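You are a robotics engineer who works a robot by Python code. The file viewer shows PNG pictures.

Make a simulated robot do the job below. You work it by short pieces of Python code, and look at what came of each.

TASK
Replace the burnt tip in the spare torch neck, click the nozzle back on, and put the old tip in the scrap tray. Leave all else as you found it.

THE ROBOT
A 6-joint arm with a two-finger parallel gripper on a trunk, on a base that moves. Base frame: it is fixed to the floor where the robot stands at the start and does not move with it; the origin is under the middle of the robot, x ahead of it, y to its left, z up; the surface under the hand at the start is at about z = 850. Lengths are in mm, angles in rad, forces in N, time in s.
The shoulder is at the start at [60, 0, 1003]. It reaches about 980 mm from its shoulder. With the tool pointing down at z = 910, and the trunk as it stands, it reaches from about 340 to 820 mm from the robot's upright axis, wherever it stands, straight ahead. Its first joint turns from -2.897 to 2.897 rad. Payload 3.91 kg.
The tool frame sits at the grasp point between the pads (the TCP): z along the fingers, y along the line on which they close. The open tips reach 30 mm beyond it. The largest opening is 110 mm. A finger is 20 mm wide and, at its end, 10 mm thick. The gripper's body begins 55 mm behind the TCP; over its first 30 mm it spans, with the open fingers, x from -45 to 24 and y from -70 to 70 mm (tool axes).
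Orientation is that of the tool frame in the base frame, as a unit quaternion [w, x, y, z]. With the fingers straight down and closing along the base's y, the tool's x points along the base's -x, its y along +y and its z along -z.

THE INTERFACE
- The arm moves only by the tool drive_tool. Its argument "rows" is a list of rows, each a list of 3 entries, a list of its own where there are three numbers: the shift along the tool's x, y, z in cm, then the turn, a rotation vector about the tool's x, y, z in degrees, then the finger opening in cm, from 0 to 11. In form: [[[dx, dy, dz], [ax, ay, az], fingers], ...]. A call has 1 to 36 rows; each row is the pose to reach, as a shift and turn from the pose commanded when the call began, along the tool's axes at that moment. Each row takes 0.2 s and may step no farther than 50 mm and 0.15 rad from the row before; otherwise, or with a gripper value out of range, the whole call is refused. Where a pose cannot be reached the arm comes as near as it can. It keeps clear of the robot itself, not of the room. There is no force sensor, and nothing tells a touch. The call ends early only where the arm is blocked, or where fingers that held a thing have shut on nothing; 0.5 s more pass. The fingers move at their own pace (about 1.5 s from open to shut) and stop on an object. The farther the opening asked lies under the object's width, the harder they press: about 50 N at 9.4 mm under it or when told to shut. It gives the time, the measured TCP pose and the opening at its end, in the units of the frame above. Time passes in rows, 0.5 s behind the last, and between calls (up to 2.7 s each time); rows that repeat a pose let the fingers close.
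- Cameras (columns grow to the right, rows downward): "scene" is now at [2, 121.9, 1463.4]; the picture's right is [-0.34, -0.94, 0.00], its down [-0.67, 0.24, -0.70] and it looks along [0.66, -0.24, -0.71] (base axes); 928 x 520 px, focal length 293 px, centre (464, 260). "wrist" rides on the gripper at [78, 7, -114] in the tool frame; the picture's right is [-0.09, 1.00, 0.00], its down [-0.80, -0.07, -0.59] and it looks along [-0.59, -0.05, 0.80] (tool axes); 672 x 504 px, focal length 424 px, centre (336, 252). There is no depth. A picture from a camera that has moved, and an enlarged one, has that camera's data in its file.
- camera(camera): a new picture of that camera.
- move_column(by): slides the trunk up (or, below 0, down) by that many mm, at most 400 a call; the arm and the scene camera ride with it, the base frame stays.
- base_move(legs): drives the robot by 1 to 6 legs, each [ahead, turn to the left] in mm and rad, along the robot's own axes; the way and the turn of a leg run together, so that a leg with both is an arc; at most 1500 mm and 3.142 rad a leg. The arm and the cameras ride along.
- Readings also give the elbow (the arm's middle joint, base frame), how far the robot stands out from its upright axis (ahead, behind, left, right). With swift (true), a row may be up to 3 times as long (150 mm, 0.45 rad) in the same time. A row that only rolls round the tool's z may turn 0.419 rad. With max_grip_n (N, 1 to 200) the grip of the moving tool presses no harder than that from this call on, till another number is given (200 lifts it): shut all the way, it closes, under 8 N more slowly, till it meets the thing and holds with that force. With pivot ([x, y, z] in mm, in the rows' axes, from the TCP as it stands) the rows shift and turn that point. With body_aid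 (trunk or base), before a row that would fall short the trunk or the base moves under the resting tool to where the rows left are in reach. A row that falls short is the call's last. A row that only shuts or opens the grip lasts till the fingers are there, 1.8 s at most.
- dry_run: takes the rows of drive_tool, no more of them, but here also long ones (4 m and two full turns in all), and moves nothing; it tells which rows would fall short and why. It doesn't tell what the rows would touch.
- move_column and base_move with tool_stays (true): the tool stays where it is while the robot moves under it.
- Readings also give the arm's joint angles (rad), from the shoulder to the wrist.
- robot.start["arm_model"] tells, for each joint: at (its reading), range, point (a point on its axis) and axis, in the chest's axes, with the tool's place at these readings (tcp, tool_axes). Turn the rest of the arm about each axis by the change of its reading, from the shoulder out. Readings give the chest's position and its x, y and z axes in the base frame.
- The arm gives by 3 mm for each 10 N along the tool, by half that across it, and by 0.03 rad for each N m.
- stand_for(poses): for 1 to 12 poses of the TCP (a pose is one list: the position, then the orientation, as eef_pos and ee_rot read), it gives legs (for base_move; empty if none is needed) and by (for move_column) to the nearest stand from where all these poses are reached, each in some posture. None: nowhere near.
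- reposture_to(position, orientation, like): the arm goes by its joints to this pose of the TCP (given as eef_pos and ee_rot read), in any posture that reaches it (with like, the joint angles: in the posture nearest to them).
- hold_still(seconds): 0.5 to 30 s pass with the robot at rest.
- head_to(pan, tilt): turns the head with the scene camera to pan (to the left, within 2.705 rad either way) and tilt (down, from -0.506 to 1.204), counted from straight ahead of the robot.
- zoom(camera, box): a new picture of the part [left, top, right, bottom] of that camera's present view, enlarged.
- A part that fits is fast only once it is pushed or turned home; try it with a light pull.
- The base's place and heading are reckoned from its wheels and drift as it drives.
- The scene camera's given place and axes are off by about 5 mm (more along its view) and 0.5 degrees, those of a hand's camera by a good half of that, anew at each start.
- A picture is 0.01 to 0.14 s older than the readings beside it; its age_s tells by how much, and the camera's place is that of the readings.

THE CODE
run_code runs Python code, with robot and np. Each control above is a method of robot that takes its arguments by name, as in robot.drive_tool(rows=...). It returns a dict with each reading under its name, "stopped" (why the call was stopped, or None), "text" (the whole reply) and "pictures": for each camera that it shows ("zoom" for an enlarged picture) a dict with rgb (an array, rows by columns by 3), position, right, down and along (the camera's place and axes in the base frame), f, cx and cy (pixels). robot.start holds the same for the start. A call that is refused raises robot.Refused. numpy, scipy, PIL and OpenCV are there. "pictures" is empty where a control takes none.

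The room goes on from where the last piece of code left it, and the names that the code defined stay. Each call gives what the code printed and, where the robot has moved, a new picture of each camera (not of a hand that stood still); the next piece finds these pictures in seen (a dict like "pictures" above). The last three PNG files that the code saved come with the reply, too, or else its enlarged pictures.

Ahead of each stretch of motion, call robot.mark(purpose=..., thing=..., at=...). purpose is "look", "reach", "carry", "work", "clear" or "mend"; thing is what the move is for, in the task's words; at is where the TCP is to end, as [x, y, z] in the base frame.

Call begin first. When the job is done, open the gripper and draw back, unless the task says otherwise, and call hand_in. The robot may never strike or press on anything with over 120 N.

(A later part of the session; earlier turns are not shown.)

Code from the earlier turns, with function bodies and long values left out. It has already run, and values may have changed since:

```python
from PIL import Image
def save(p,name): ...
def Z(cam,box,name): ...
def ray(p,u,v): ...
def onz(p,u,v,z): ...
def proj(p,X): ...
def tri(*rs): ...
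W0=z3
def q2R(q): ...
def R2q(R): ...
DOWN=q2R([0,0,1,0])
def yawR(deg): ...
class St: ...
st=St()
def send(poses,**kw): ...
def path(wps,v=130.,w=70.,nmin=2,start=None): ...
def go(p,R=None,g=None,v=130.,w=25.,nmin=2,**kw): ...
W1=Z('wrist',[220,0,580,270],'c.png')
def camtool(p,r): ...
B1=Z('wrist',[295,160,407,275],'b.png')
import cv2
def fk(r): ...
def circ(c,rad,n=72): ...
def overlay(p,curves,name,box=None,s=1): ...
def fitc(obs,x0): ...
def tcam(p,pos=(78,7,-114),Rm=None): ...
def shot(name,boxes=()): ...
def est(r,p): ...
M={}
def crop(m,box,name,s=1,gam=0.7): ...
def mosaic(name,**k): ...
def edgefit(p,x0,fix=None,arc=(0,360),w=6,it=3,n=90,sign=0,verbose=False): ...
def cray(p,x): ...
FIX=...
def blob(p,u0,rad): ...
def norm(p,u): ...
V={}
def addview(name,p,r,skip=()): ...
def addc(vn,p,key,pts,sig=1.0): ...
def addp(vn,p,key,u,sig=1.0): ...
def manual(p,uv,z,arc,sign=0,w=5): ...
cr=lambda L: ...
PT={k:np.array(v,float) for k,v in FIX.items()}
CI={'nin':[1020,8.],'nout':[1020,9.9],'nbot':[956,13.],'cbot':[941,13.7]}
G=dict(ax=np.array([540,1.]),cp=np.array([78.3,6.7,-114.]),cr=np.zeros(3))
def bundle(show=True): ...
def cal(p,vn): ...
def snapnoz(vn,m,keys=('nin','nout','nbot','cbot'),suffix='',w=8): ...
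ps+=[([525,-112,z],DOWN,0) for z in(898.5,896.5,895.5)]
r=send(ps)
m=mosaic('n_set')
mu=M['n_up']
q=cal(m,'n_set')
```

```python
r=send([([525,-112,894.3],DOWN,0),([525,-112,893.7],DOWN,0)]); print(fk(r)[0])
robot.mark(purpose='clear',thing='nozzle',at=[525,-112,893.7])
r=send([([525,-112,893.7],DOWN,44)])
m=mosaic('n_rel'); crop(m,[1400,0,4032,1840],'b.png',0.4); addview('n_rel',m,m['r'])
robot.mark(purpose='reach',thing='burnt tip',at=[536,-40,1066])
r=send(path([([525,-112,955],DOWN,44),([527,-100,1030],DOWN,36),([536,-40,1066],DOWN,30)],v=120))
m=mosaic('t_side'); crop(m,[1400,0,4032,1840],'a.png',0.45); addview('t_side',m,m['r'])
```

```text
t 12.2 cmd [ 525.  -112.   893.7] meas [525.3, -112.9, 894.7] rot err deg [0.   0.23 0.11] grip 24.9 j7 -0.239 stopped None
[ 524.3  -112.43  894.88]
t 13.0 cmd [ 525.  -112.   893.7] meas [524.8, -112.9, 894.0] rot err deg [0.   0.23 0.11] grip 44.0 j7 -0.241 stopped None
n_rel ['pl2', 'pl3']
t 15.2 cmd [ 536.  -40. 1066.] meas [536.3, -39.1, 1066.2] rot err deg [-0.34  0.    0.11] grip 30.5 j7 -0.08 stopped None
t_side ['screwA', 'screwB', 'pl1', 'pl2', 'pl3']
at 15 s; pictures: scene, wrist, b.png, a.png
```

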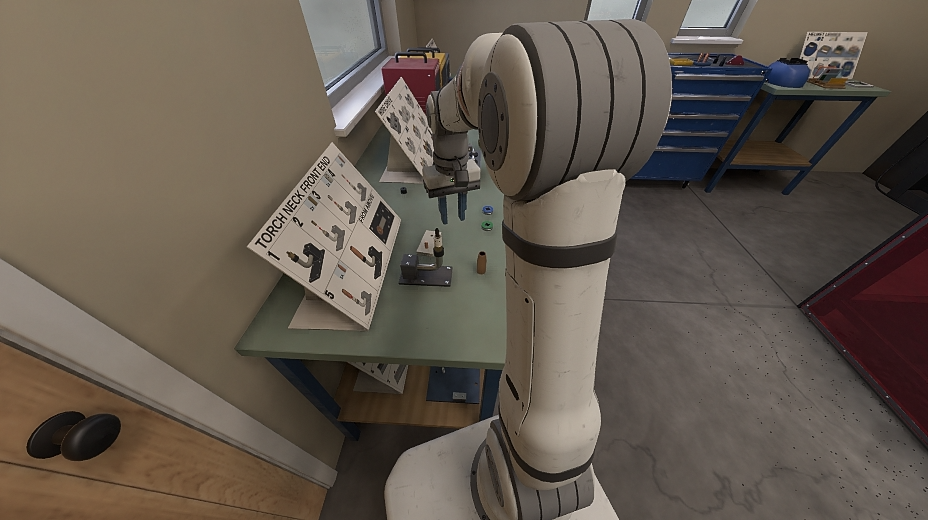

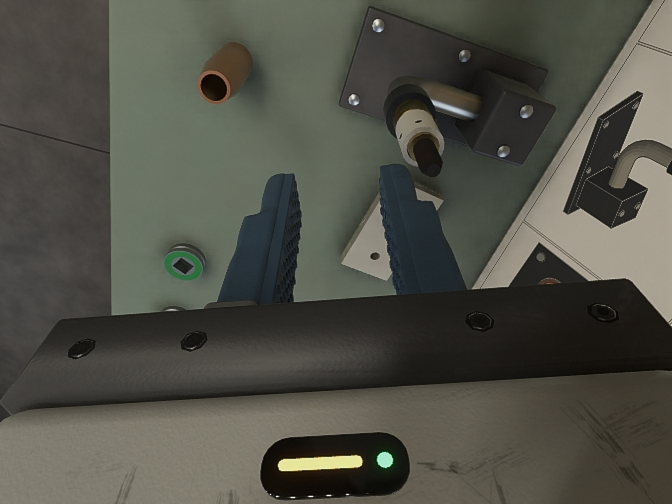

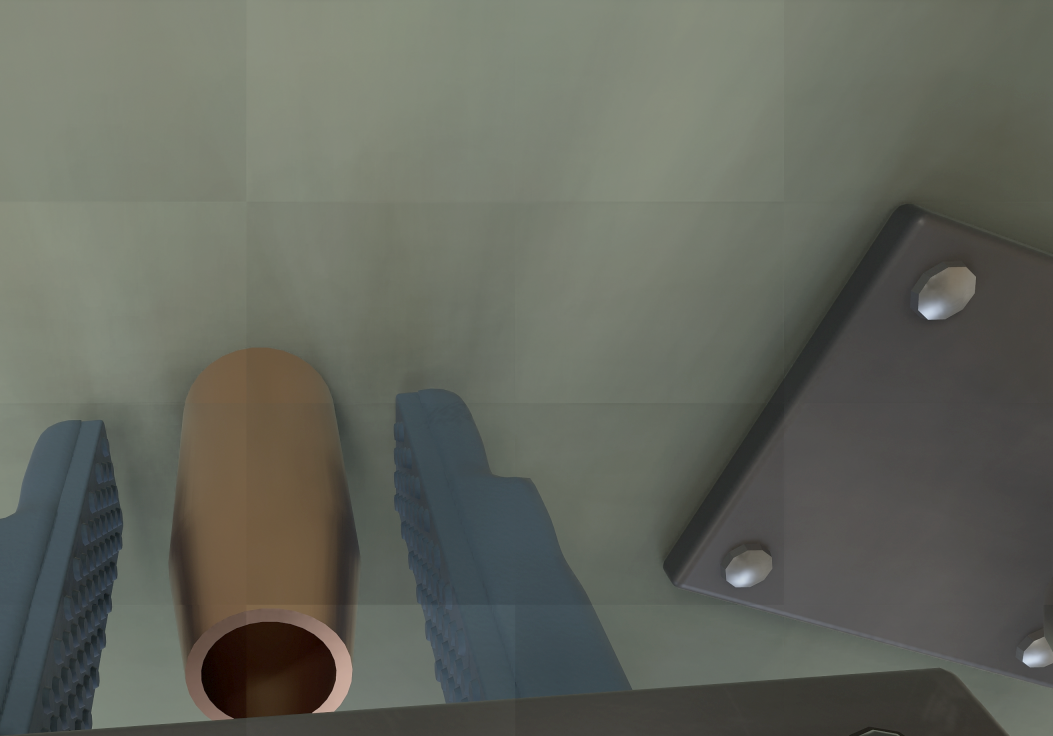

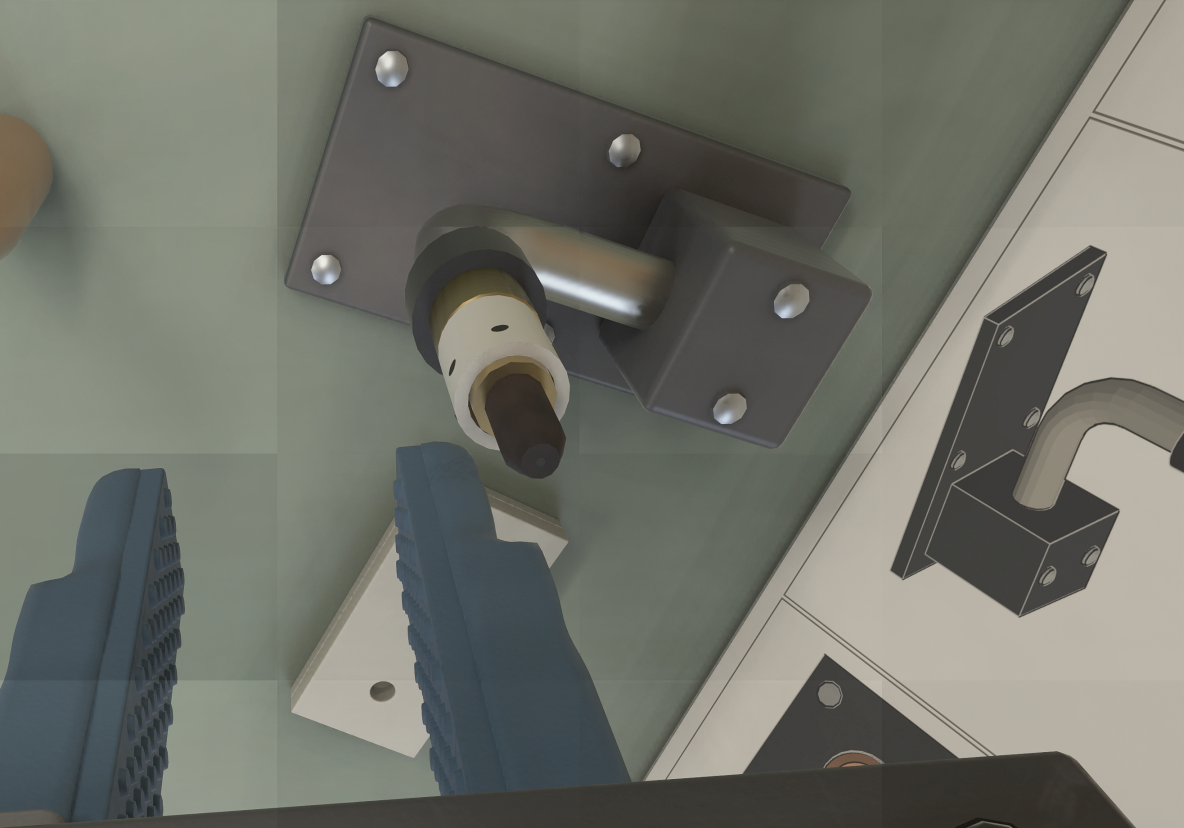

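```python
IM={'w0':W0,'w1':W1}; IM.update(M)
def refine(vn):
    p=M.get(vn) or IM[vn]
    if 'sm' not in p: p['sm']=cv2.GaussianBlur(np.asarray(p['rgb']).astype('float32'),(0,0),1.2)
    q=cal(p,vn)
    for k in list(V[vn]['pts']):
        if k not in FIX: continue
        u=V[vn]['pts'][k][0]*p['f']+[p['cx'],p['cy']]; X=onz(q,*u,PT[k][2])
        rp=4*p['f']/((X-q['position'])@q['along'])
        c,pts=edgefit(q,np.r_[X,3.95],w=max(3,rp*.2),sign=-1,n=100)
        V[vn]['pts'][k]=(norm(p,proj(q,c[:3]))[0],max(.3/p['f'],.5/2544))
        if len(pts)<70: print('weak',vn,k,len(pts),c[3]); V[vn]['pts'][k]=(V[vn]['pts'][k][0],1.5/p['f'])
for vn in V: refine(vn)
bundle(False)
m=M['t_side']; crop(m,[2280,470,2720,1100],'a.png',1.5,0.5)
def snap(vn,p,u,z,rad,arc=(0,360),sign=0,w=8):
    q=cal(p,vn); c,pts=edgefit(q,np.r_[onz(q,*u,z),rad],arc=arc,sign=sign,w=w,verbose=True); p['sm']=q['sm']; return proj(q,c[:3]),pts,c
u,pts,c=snap('t_side',m,(1400+382.5/.45,691/.45),862,4.2,sign=1); addp('t_side',m,'hole',u,1.)
u,pts,c=snap('w1',B1,(273.7,379),862,4.2,sign=1,w=4); addp('w1',B1,'hole',u,.7)
u,pts,c=snap('w0',W0,(268,444.5),862,4.2,sign=1,w=3); addp('w0',W0,'hole',u,.5)
u,pts,c=snap('n_up',mu,(1400+379.5/.6,480/.6),995,7.5,arc=(70,290),sign=1); addc('n_up',mu,'din',pts)
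u,pts,c=snap('t_side',m,(1400+511.5/.45,397/.45),995,7.5,arc=(80,300),sign=1); addc('t_side',m,'din',pts)
CI['din']=[995,7.5]
u,pts,c=snap('n_open',M['n_open'],(1500+431/.8,640+790/.8),1018,3.0,arc=(-80,80),sign=-1,w=5)
PT['oldtip']=np.array([540,.7,1018.]); addp('n_open',M['n_open'],'oldtip',(1500+431/.8,640+792/.8),1.5); addp('t_side',m,'oldtip',(1400+540/.45,461/.45),2)
bundle()
```

```text
edgefit [701.66 -17.16 862.     4.45] med res 0.043
edgefit [701.66 -17.16 862.     4.44] med res 0.057
edgefit [701.81 -17.19 862.     4.3 ] med res 0.003
edgefit [539.5    0.45 995.     7.44] med res 0.021
edgefit [539.42   0.1  995.     7.44] med res 0.019
edgefit [ 540.39    0.64 1018.      2.97] med res 0.027
cost 36.4 cam [  77.75    5.07 -114.29] [0.55 0.2  0.89] [-0.32  0.14  0.08] [0.03 0.08 0.12] axis [540.12   0.58] [0.57 0.2 ]
  n_up [ 539.97    0.04 1085.05] [0.06 0.13 0.15] d [ 0.27  0.47 -0.23 -0.02 -0.01 -0.03]
  n_set [ 524.79 -112.82  895.15] [0.02 0.19 0.16] d [-0.08 -0.11  0.39  0.01 -0.   -0.01]
  n_rel [ 524.8  -113.9   893.17] [0.02 0.18 0.13] d [ 0.16 -0.48  0.02  0.    0.01 -0.03]
  t_side [ 536.88  -38.41 1066.97] [-0.28 -0.17  0.17] d [ 0.2   0.72  0.44 -0.02 -0.03 -0.01]
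  screwA [583.26  69.41 911.49] [0.63 0.26 0.97]
  pl1 [533.06  51.93 857.53] [0.62 0.23 0.99]
  newtip [653.25  11.2  885.49] [1.07 0.35 1.7 ]
  hole [701.72 -17.2  861.93] [0.94 0.43 1.34]
  oldtip [ 539.62    0.61 1019.15] [0.64 0.21 1.02]
  nin [1021.      7.94] [0.93 0.02]
  nout [1021.      9.81] [0.93 0.03]
  nbot [953.    12.97] [0.98 0.05]
  cbot [937.09  13.47] [1.   0.07]
  din [993.39   7.51] [0.97 0.03]
at 15 s; pictures: a.png
```

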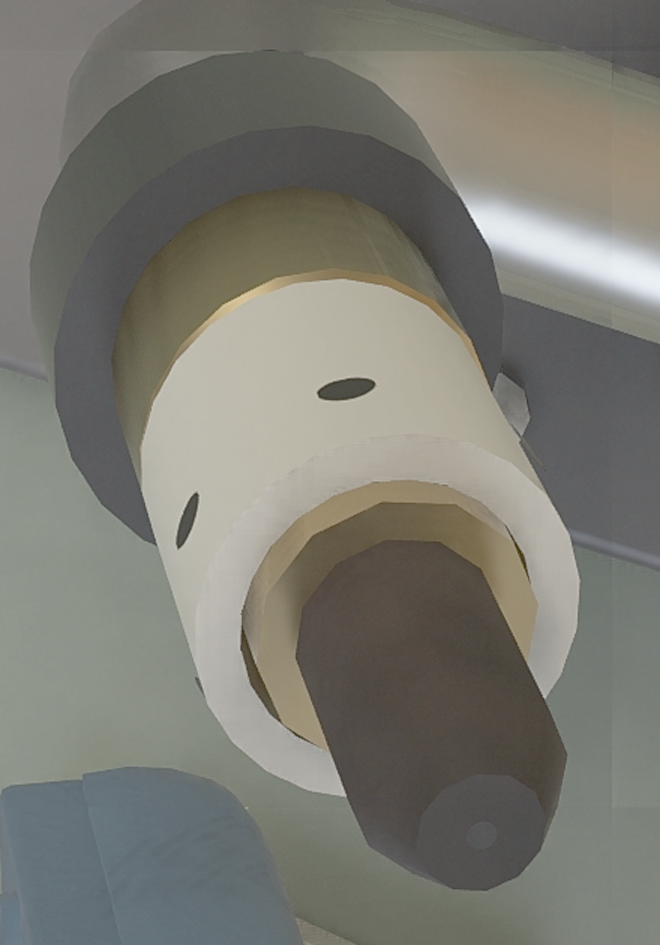

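```python
robot.mark(purpose='reach',thing='burnt tip',at=[540.1,0.6,1028])
ps=path([([539.6,-4,1060],DOWN,27),([540.1,0.6,1046],DOWN,24),([540.1,0.6,1028],DOWN,24)],v=50)
r=send(ps)
def look(name,box=(1500,500,2600,1500),s=0.9,skip=(),show=False,fn='a.png'):
    m=mosaic(name); addview(name,m,m['r'],skip=skip); refine(name); bundle(show); crop(m,list(box),fn,s,0.6)
    print(name,'TCP',V[name]['p'],'rot',np.degrees((V[name]['R']*st.R.inv()).as_rotvec()),'axis',G['ax']); return m
m=look('t_open',skip=('pl4',),show=True)
S6=Z('scene',[405,205,475,265],'b.png')
```

```text
t 17.0 cmd [ 540.1    0.6 1028. ] meas [539.1, -0.1, 1028.6] rot err deg [-0.23  0.    0.11] grip 23.5 j7 0.003 stopped None
t_open ['screwA', 'screwB', 'pl1', 'pl2', 'pl3']
cost 38.6 cam [  77.76    5.07 -114.3 ] [0.55 0.2  0.89] [-0.33  0.14  0.09] [0.03 0.08 0.12] axis [540.14   0.51] [0.56 0.19]
  n_set [ 524.8  -112.88  895.21] [0.02 0.19 0.15] d [-0.07 -0.17  0.45  0.01 -0.   -0.01]
  n_rel [ 524.81 -113.95  893.23] [0.02 0.18 0.13] d [ 0.17 -0.54  0.09  0.    0.01 -0.03]
  t_side [ 536.89  -38.48 1067.05] [-0.29 -0.17  0.17] d [ 0.21  0.65  0.51 -0.03 -0.03 -0.01]
  t_open [ 539.36    0.1  1027.58] [-0.23 -0.12  0.11] d [-0.17  0.41 -0.64  0.03  0.    0.01]
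  screwA [583.29  69.33 911.6 ] [0.63 0.25 0.97]
  pl1 [533.09  51.86 857.63] [0.61 0.22 0.99]
  newtip [653.27  11.11 885.6 ] [1.06 0.34 1.7 ]
  hole [701.73 -17.29 862.05] [0.94 0.42 1.34]
  oldtip [ 539.63    0.54 1019.25] [0.64 0.2  1.02]
  nin [1021.09    7.94] [0.93 0.02]
  nout [1021.09    9.81] [0.93 0.03]
  nbot [953.1   12.97] [0.98 0.05]
  cbot [937.18  13.47] [1.   0.07]
  din [993.48   7.51] [0.97 0.03]
t_open TCP [ 539.36    0.1  1027.58] rot [-0.23 -0.12  0.11] axis [540.14   0.51]
at 17 s; pictures: scene, wrist, a.png, b.png
```

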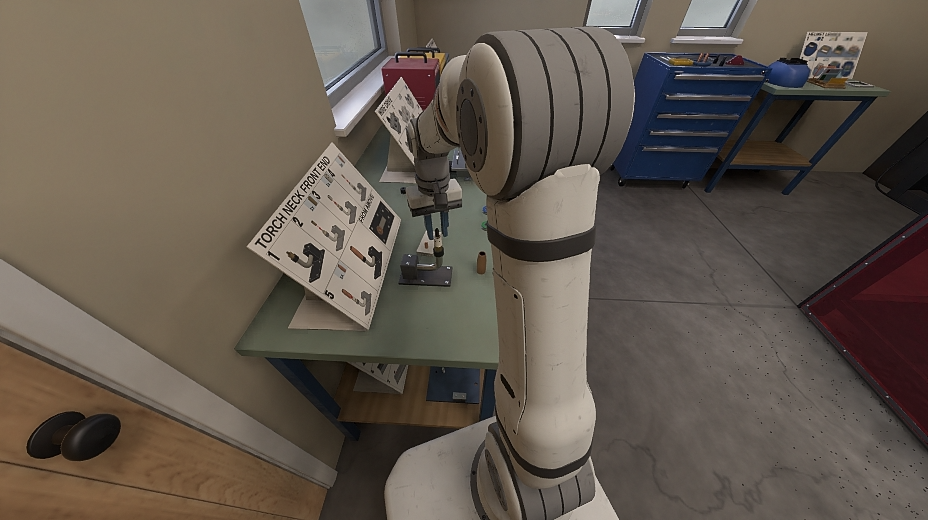

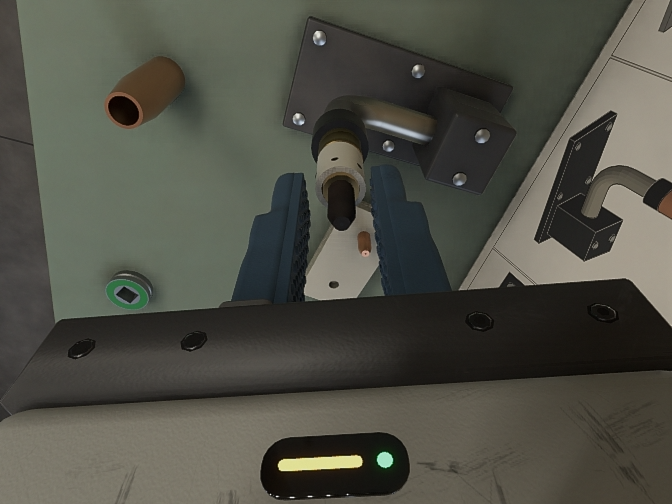

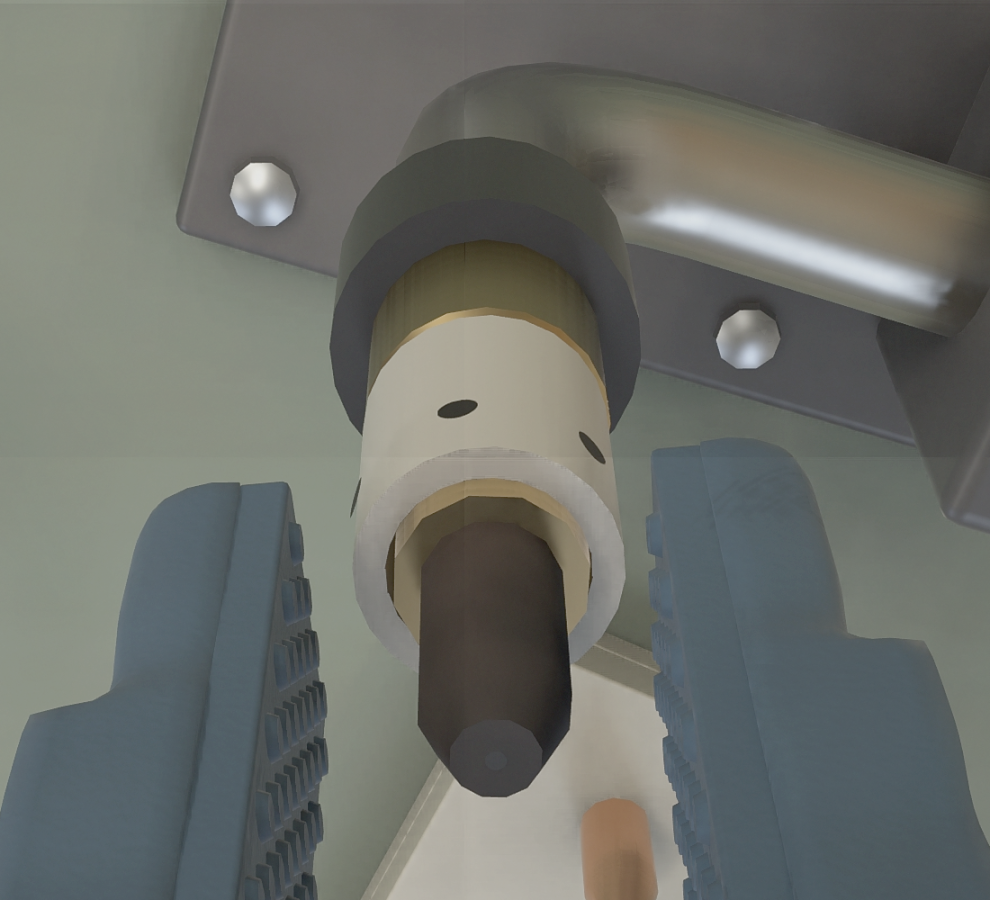

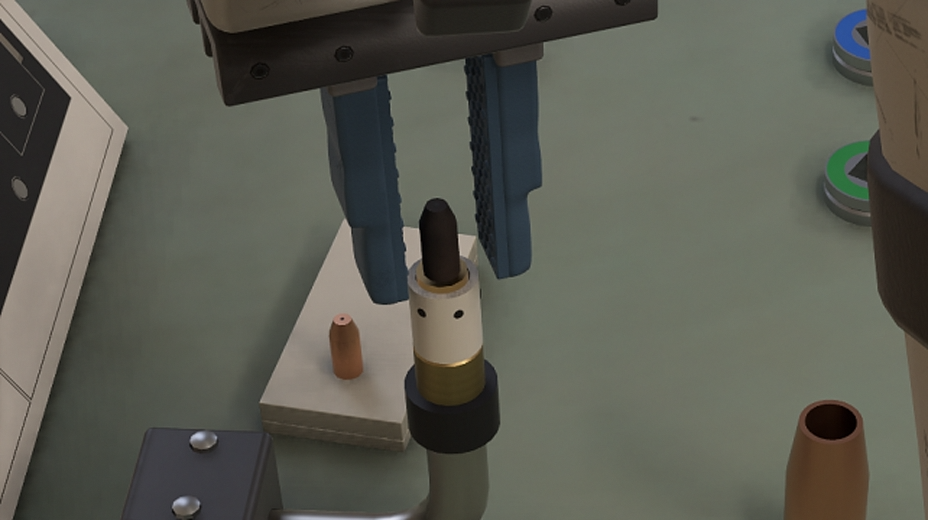

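```python
u,pts,c=snap('t_open',m,proj(cal(m,'t_open'),np.r_[G['ax'],993.5]),993.5,7.5,arc=(60,300),sign=1); addc('t_open',m,'din',pts)
u,pts,c=snap('t_open',m,proj(cal(m,'t_open'),PT['hole']),862,4.4,sign=1); addp('t_open',m,'hole',u,1.)
u,pts,c=snap('t_open',m,proj(cal(m,'t_open'),PT['newtip']),885.6,2.9,sign=-1); addp('t_open',m,'newtip',u,.7)
addp('t_open',m,'oldtip',(1500+497/.9,500+761/.9),1.5)
P=[540.5,0.9]
robot.mark(purpose='reach',thing='burnt tip',at=P+[1028])
r=send([(P+[1028],DOWN,17),(P+[1028],DOWN,0)],max_grip_n=40)
m=look('t_grip',skip=('pl4',),fn='b.png')
robot.mark(purpose='work',thing='burnt tip',at=P+[1036])
r=send([(P+[1028+z],DOWN,0) for z in(1.5,3.5,6,8)])
m=look('t_pull',show=True)
```

```text
edgefit [540.09   0.5  993.5    7.51] med res 0.027
edgefit [701.82 -17.33 862.     4.45] med res 0.039
edgefit [653.12  11.13 885.6    2.96] med res 0.033
t 19.0 cmd [ 540.5    0.9 1028. ] meas [540.2, 1.6, 1028.0] rot err deg [-0.23  0.   -0.11] grip 9.1 j7 0.007 stopped None
t_grip ['screwA', 'screwB', 'pl1', 'pl2', 'pl3']
t_grip TCP [ 539.93    0.87 1028.2 ] rot [-0.16 -0.11 -0.13] axis [540.19   0.59]
t 20.1 cmd [ 540.5    0.9 1036. ] meas [540.4, 1.6, 1028.2] rot err deg [-0.23  0.23 -0.11] grip 9.1 j7 0.007 stopped None
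t_pull ['screwA', 'screwB', 'pl1', 'pl2', 'pl3', 'pl4']
cost 46.9 cam [  77.74    5.06 -114.29] [0.55 0.2  0.89] [-0.33  0.14  0.08] [0.03 0.07 0.11] axis [540.21   0.62] [0.56 0.17]
  t_side [ 536.9   -38.4  1067.13] [-0.28 -0.17  0.17] d [ 0.22  0.74  0.6  -0.02 -0.04 -0.01]
  t_open [ 539.4     0.2  1027.63] [-0.23 -0.12  0.11] d [-0.13  0.51 -0.59  0.03  0.    0.01]
  t_grip [ 539.94    0.9  1028.25] [-0.16 -0.11 -0.14] d [-0.16 -0.56  0.02 -0.01  0.02 -0.02]
  t_pull [ 540.12    0.81 1028.51] [-0.08  0.24 -0.12] d [-0.08 -0.19 -0.49 -0.02 -0.01  0.02]
  screwA [583.34  69.47 911.59] [0.62 0.24 0.97]
  pl1 [533.14  52.   857.57] [0.6  0.2  0.99]
  newtip [653.67  11.28 884.98] [0.91 0.32 1.37]
  hole [701.84 -17.15 862.02] [0.91 0.4  1.28]
  oldtip [ 539.89    0.72 1019.05] [0.64 0.19 1.02]
  nin [1021.1     7.95] [0.92 0.02]
  nout [1021.1     9.81] [0.92 0.03]
  nbot [953.07  12.98] [0.97 0.05]
  cbot [937.14  13.47] [0.99 0.07]
  din [993.41   7.52] [0.95 0.03]
t_pull TCP [ 540.12    0.81 1028.51] rot [-0.08  0.24 -0.12] axis [540.21   0.62]
at 20 s; pictures: scene, wrist, b.png, a.png
```

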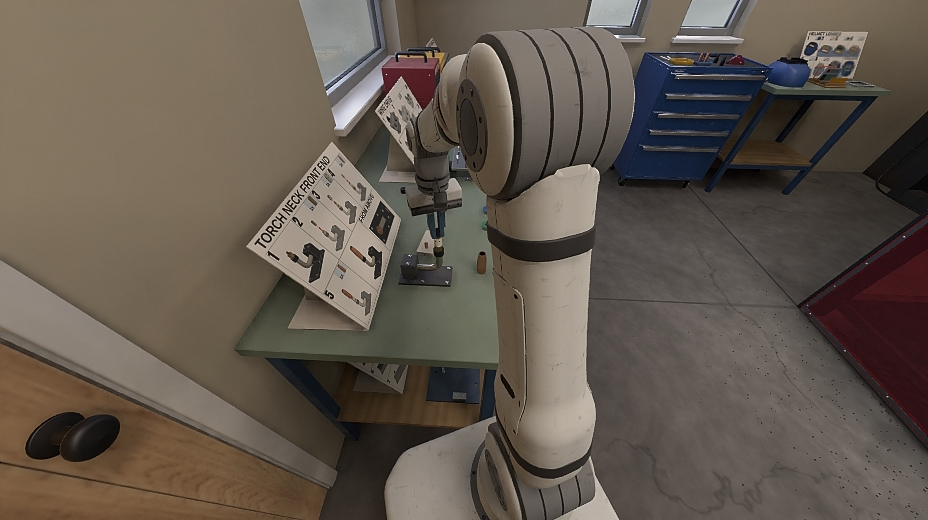

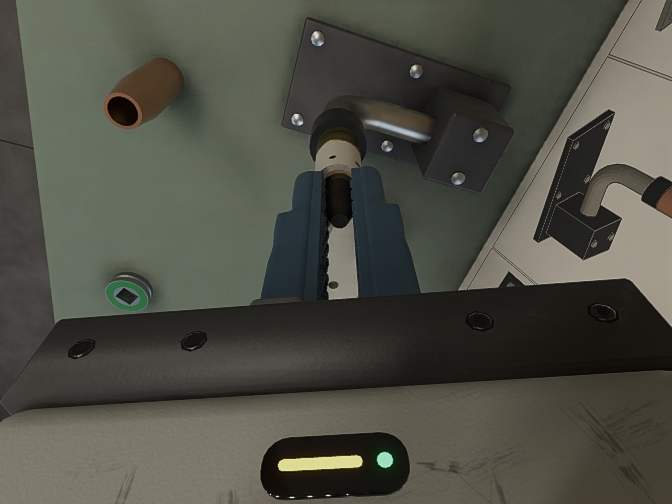

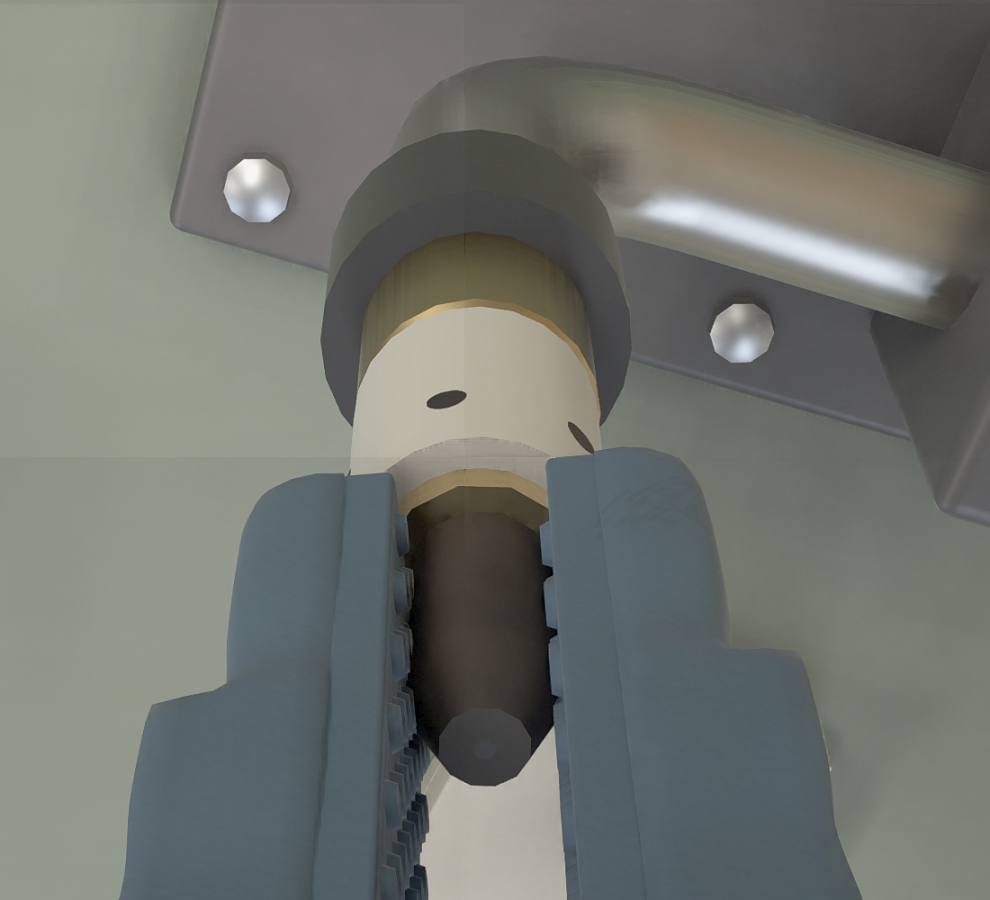

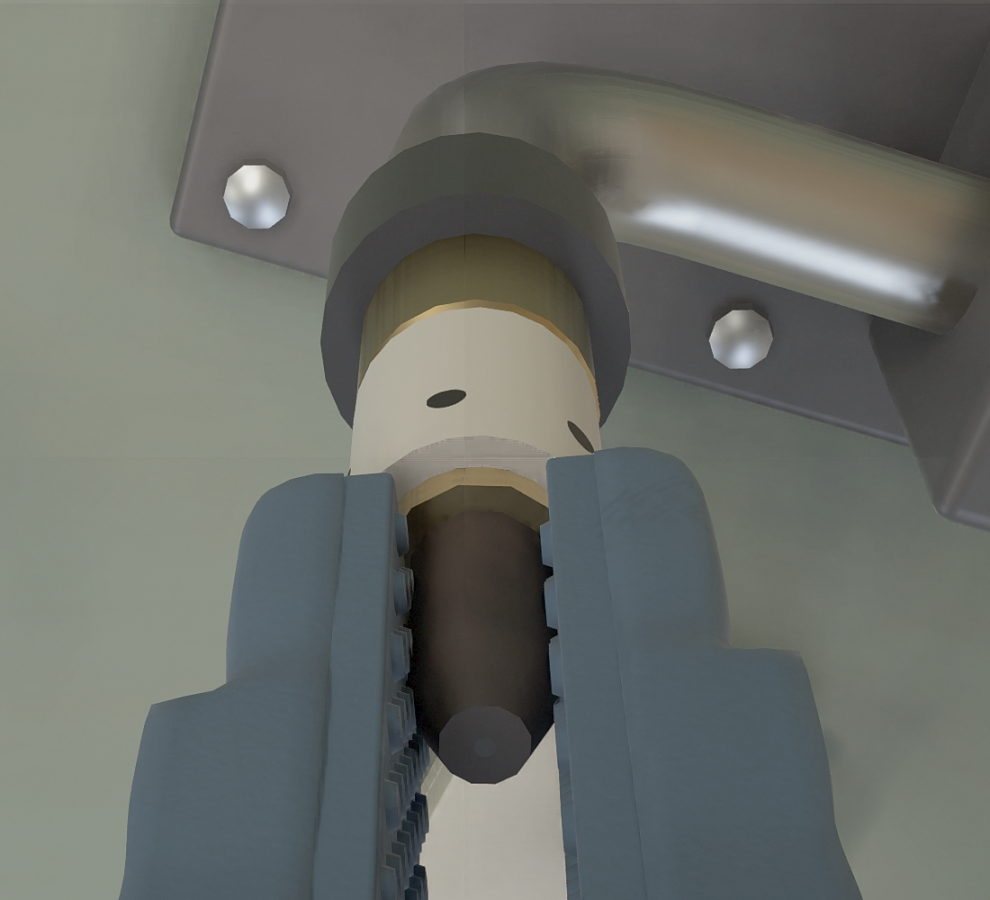

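```python
def roll(p,a0,a1,g,step=17.):
    n=max(2,int(np.ceil(abs(a1-a0)/step))); out=[]
    for i in range(1,n+1):
        s=i/n; s=0.4*s+0.6*(3*s*s-2*s**3); out.append((np.array(p,float),yawR(a0+(a1-a0)*s),g))
    return out
robot.mark(purpose='work',thing='burnt tip',at=P+[1030])
r=send([(P+[1032.5],DOWN,0),(P+[1030],DOWN,0)]+roll(P+[1030],0,160,0,step=14),max_grip_n=200)
m=look('t_160',show=True); crop(m,[672,0,4032,1840],'b.png',0.33)
```

```text
t 23.4 cmd [ 540.5    0.9 1030. ] meas [540.2, 1.0, 1029.9] rot err deg [0.15 0.21 0.08] grip 9.0 j7 -2.793 stopped None
t_160 ['screwA', 'screwB', 'pl1', 'pl2', 'pl3', 'pl4']
cost 50.9 cam [  78.29    5.04 -115.38] [0.32 0.19 0.53] [-0.34  0.18  0.05] [0.03 0.05 0.11] axis [539.51   0.69] [0.25 0.16]
  t_open [ 539.38    0.22 1027.66] [-0.23 -0.12  0.12] d [-0.15  0.53 -0.55  0.03  0.    0.02]
  t_grip [ 539.91    0.91 1028.29] [-0.16 -0.11 -0.13] d [-0.18 -0.56  0.06 -0.01  0.02 -0.01]
  t_pull [ 540.09    0.81 1028.54] [-0.08  0.24 -0.11] d [-0.11 -0.19 -0.46 -0.01 -0.01  0.03]
  t_160 [ 539.2     0.74 1029.61] [  0.43   0.02 160.04] d [ 0.15 -0.19 -0.3  -0.05 -0.01 -0.08]
  screwA [582.54  69.56 912.7 ] [0.28 0.22 0.55]
  pl1 [532.32  52.07 858.74] [0.26 0.19 0.62]
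  newtip [652.84  11.43 886.06] [0.72 0.29 1.13]
  hole [700.99 -16.96 863.07] [0.7  0.38 1.  ]
  oldtip [ 539.21    0.79 1020.16] [0.4  0.17 0.7 ]
  nin [1022.23    7.94] [0.54 0.02]
  nout [1022.23    9.8 ] [0.54 0.03]
  nbot [954.15  12.98] [0.61 0.05]
  cbot [938.21  13.48] [0.64 0.07]
  din [994.53   7.52] [0.58 0.03]
t_160 TCP [ 539.2     0.74 1029.61] rot [0.04 0.3  0.04] axis [539.51   0.69]
at 23 s; pictures: scene, wrist, a.png, b.png
```

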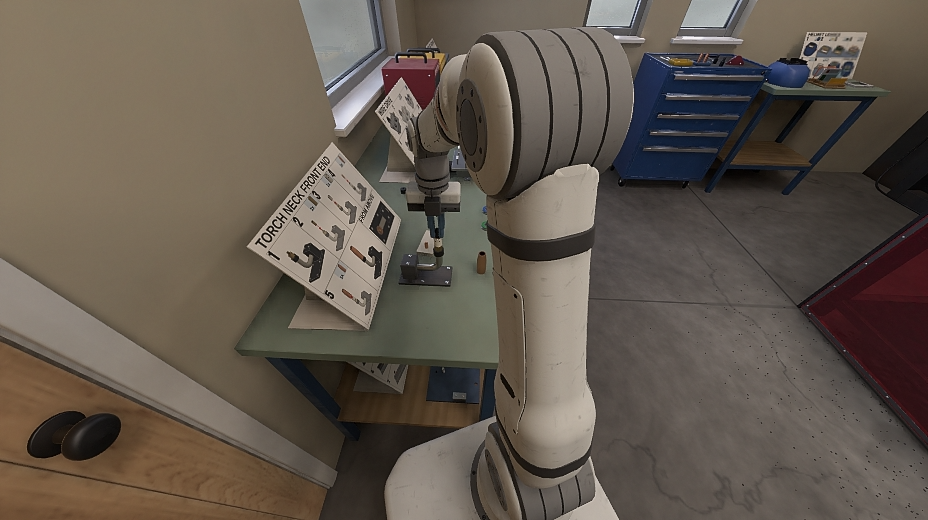

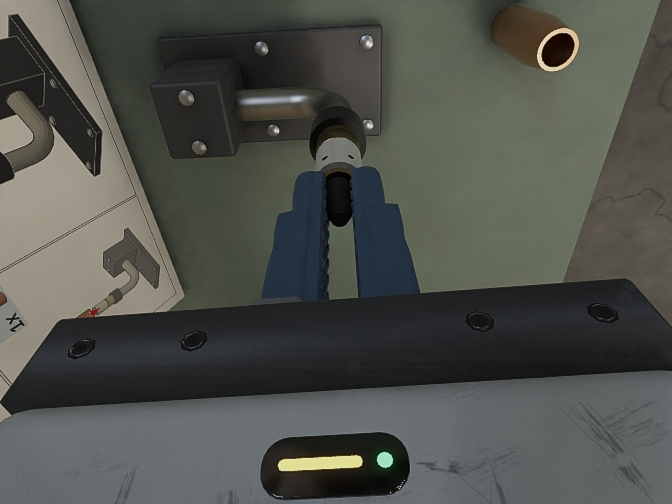

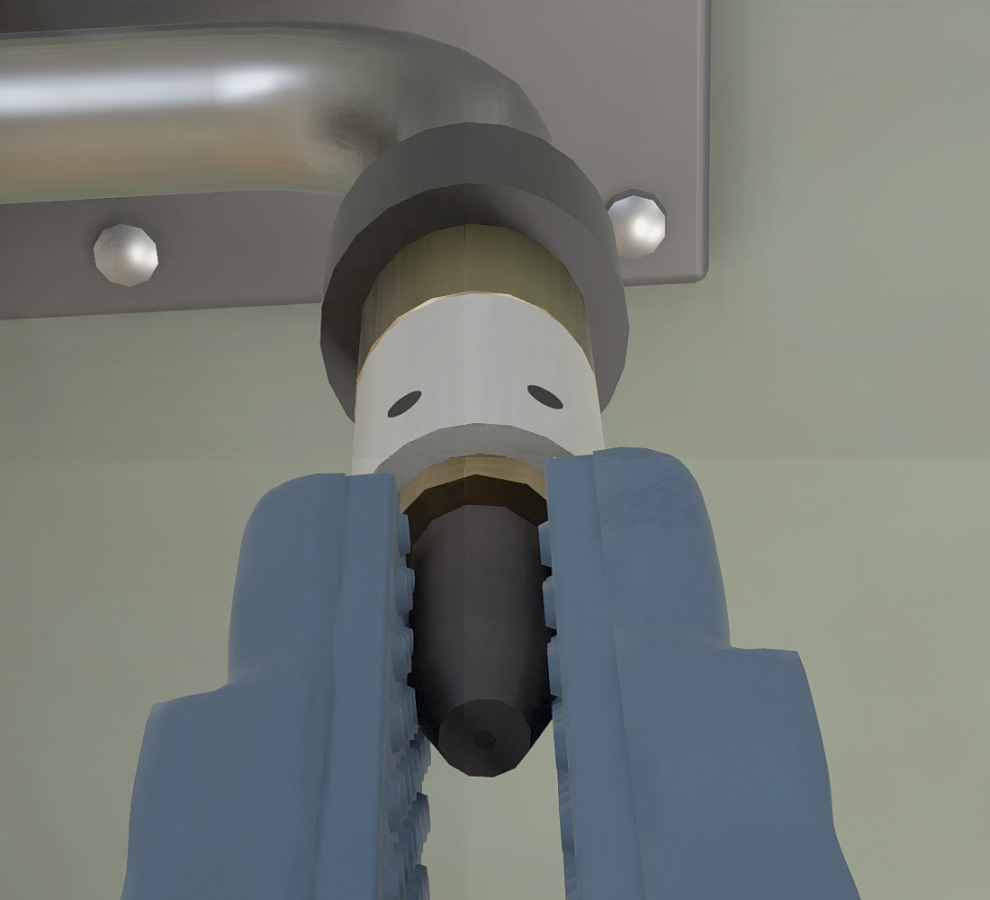

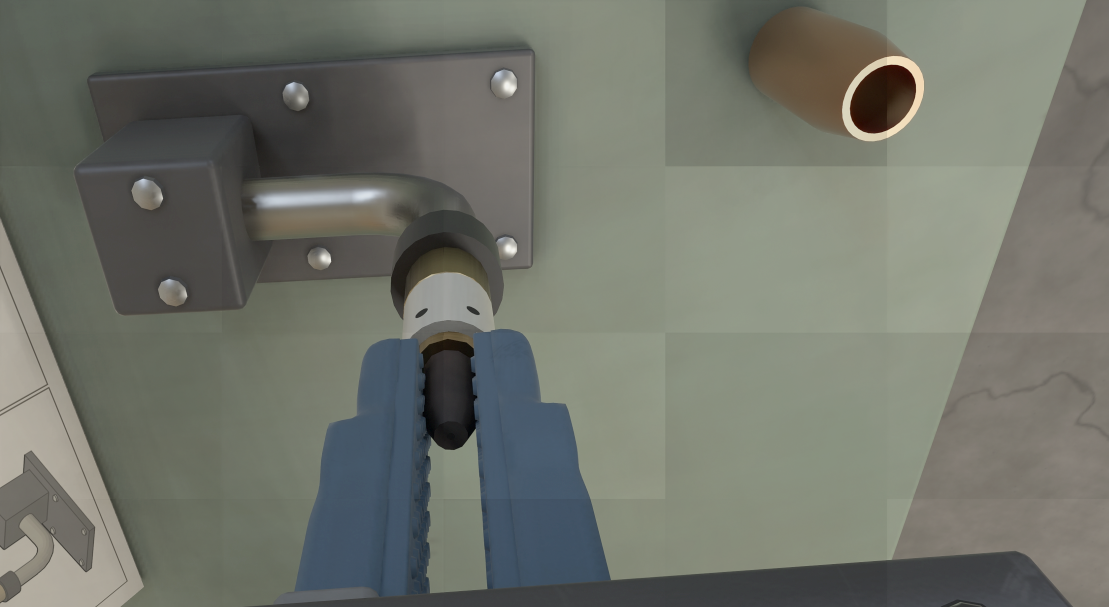

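```python
robot.mark(purpose='work',thing='burnt tip',at=P+[1034])
r=send([(P+[1032],yawR(160),0),(P+[1034],yawR(160),0)])
m=look('t_160p')
for vn in('t_grip','t_pull','t_160','t_160p'):
    q=cal(M[vn],vn); Xt=V['t_grip']['R'].inv().apply(PT['oldtip']-V['t_grip']['p']); X=V[vn]['R'].apply(Xt)+V[vn]['p']
    print(vn,proj(q,X))
im=np.hstack([M[vn]['rgb'][1250:1400,1960:2120] for vn in('t_grip','t_pull','t_160','t_160p')])
Image.fromarray(cv2.resize(np.clip(im*4.,0,255).astype('uint8'),None,fx=2,fy=2,interpolation=cv2.INTER_CUBIC)).save('b.png')
```

```text
t 23.9 cmd [ 540.5    0.9 1034. ] meas [540.2, 1.0, 1029.9] rot err deg [0.15 0.21 0.08] grip 9.0 j7 -2.793 stopped None
t_160p ['screwA', 'screwB', 'pl1', 'pl2', 'pl3', 'pl4']
t_160p TCP [ 538.98    0.92 1029.63] rot [0.03 0.28 0.1 ] axis [539.42   0.76]
t_grip [2037.   1331.88]
t_pull [2037.   1331.88]
t_160 [2037.   1331.88]
t_160p [2037.   1331.88]
at 24 s; pictures: scene, wrist, a.png, b.png
```

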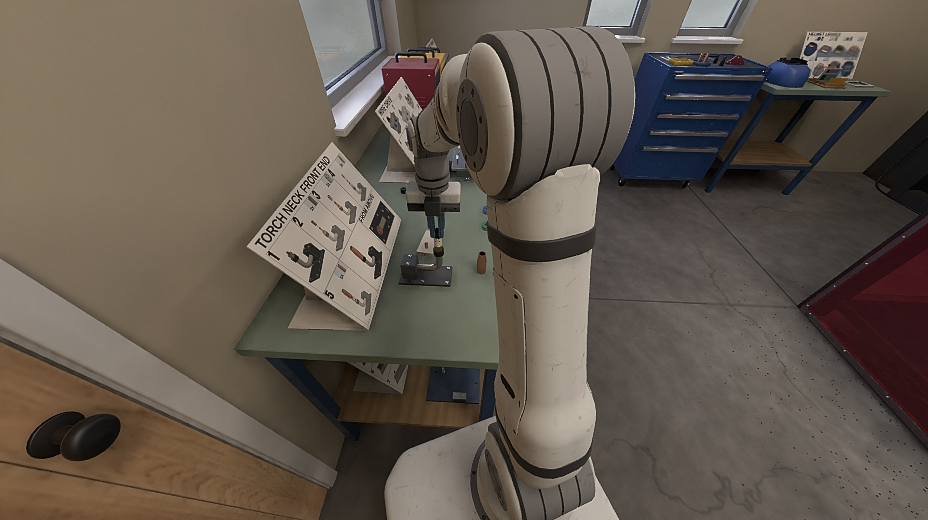

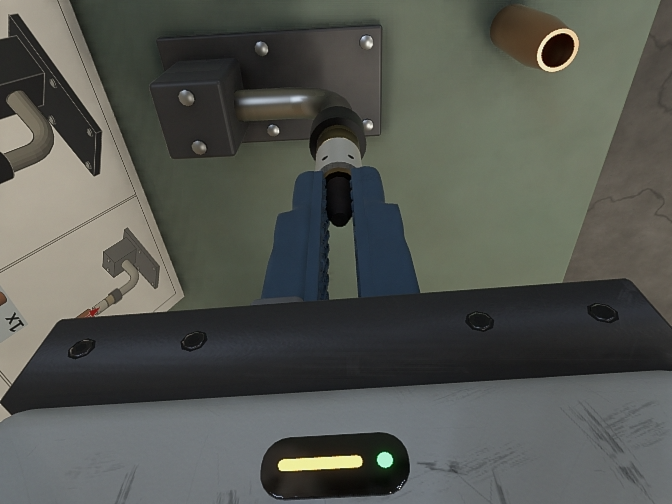

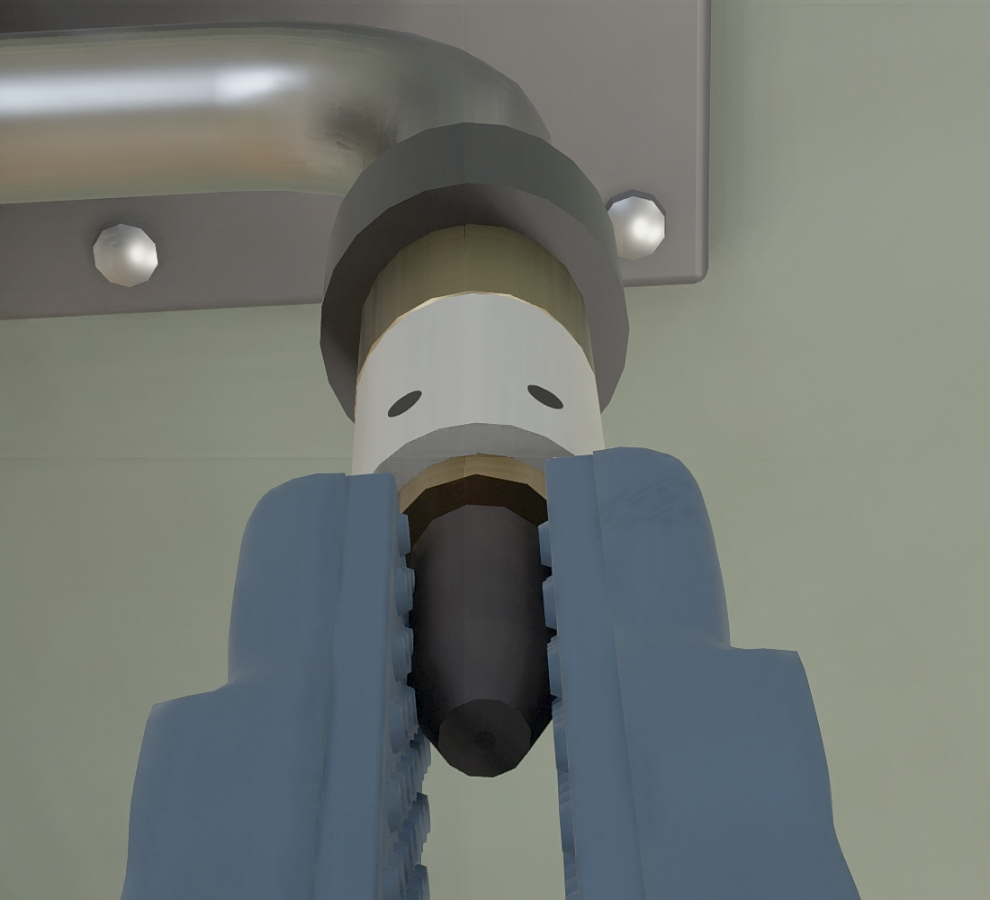

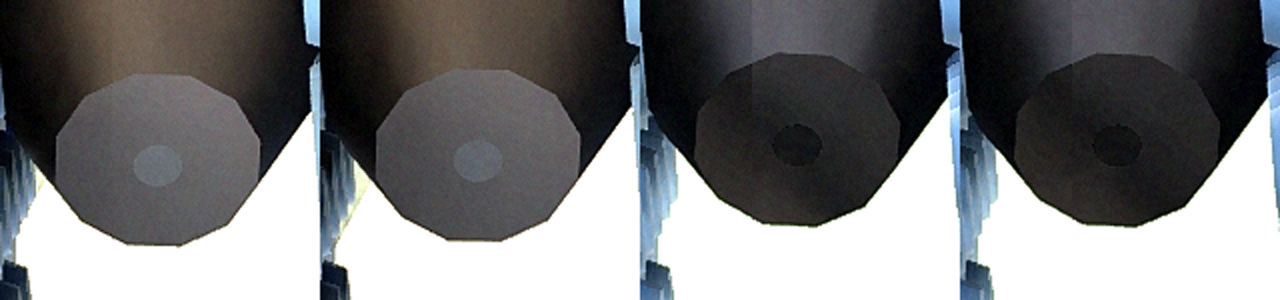

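```python
def tipz(vn,u=None,z0=1020.5,sign=0,w=10):
    q=cal(M[vn],vn)
    if u is None: u=proj(q,np.r_[G['ax'],z0])
    c,pts=edgefit(q,np.r_[onz(q,*u,z0),2.96],sign=sign,w=w,it=4)
    o,d=cray(q,c); t=((G['ax']-o[:2])@d[:2])/(d[:2]@d[:2]); X=o+d*t
    Pn=np.array([onz(q,a,b,z0)[:2] for a,b in pts])-c[:2]; an=np.arctan2(Pn[:,1],Pn[:,0]); rr=np.linalg.norm(Pn,axis=1)
    ph=np.degrees(np.angle(((rr-rr.mean())*np.exp(12j*an)).sum()))/12
    print(vn,'tip top',X,'r',c[3].round(2),'phase(mod30)',round(ph%30,1),'px',proj(q,c[:3])); return X
for vn,u in(('t_open',None),('t_grip',(2039,1333)),('t_pull',(2039,1330)),('t_160',(2038.5,1322.5))): tipz(vn,u)
P=[540.1,0.8]
robot.mark(purpose='reach',thing='burnt tip',at=P+[1029.5])
r=send([(P+[1030],yawR(160),0),(P+[1030],yawR(160),20)]+roll(P+[1030],160,-160,20,step=18))
m=look('t_m160',fn='b.png'); tipz('t_m160')
```

```text
t_open tip top [ 539.43    0.9  1019.72] r 2.94 phase(mod30) 9.3 px [2050.86 1343.4 ]
t_grip tip top [ 539.43    0.93 1019.74] r 2.94 phase(mod30) 9.3 px [2038.71 1330.8 ]
t_pull tip top [ 539.42    0.85 1019.94] r 2.94 phase(mod30) 9.4 px [2038.82 1328.37]
t_160 tip top [ 539.4     0.72 1019.88] r 2.96 phase(mod30) 17.8 px [2038.39 1320.64]
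t 28.7 cmd [ 540.1    0.8 1030. ] meas [538.5, 1.4, 1029.5] rot err deg [ 0.    0.   -0.19] grip 20.0 j7 2.796 stopped None
t_m160 ['screwB', 'pl1', 'pl3', 'pl4']
t_m160 TCP [ 539.53    0.09 1029.89] rot [-0.06 -0.08 -0.11] axis [539.39   0.8 ]
t_m160 tip top [ 539.41    0.73 1020.54] r 2.96 phase(mod30) 16.5 px [2027.3  1330.35]
at 29 s; pictures: scene, wrist, b.png
```

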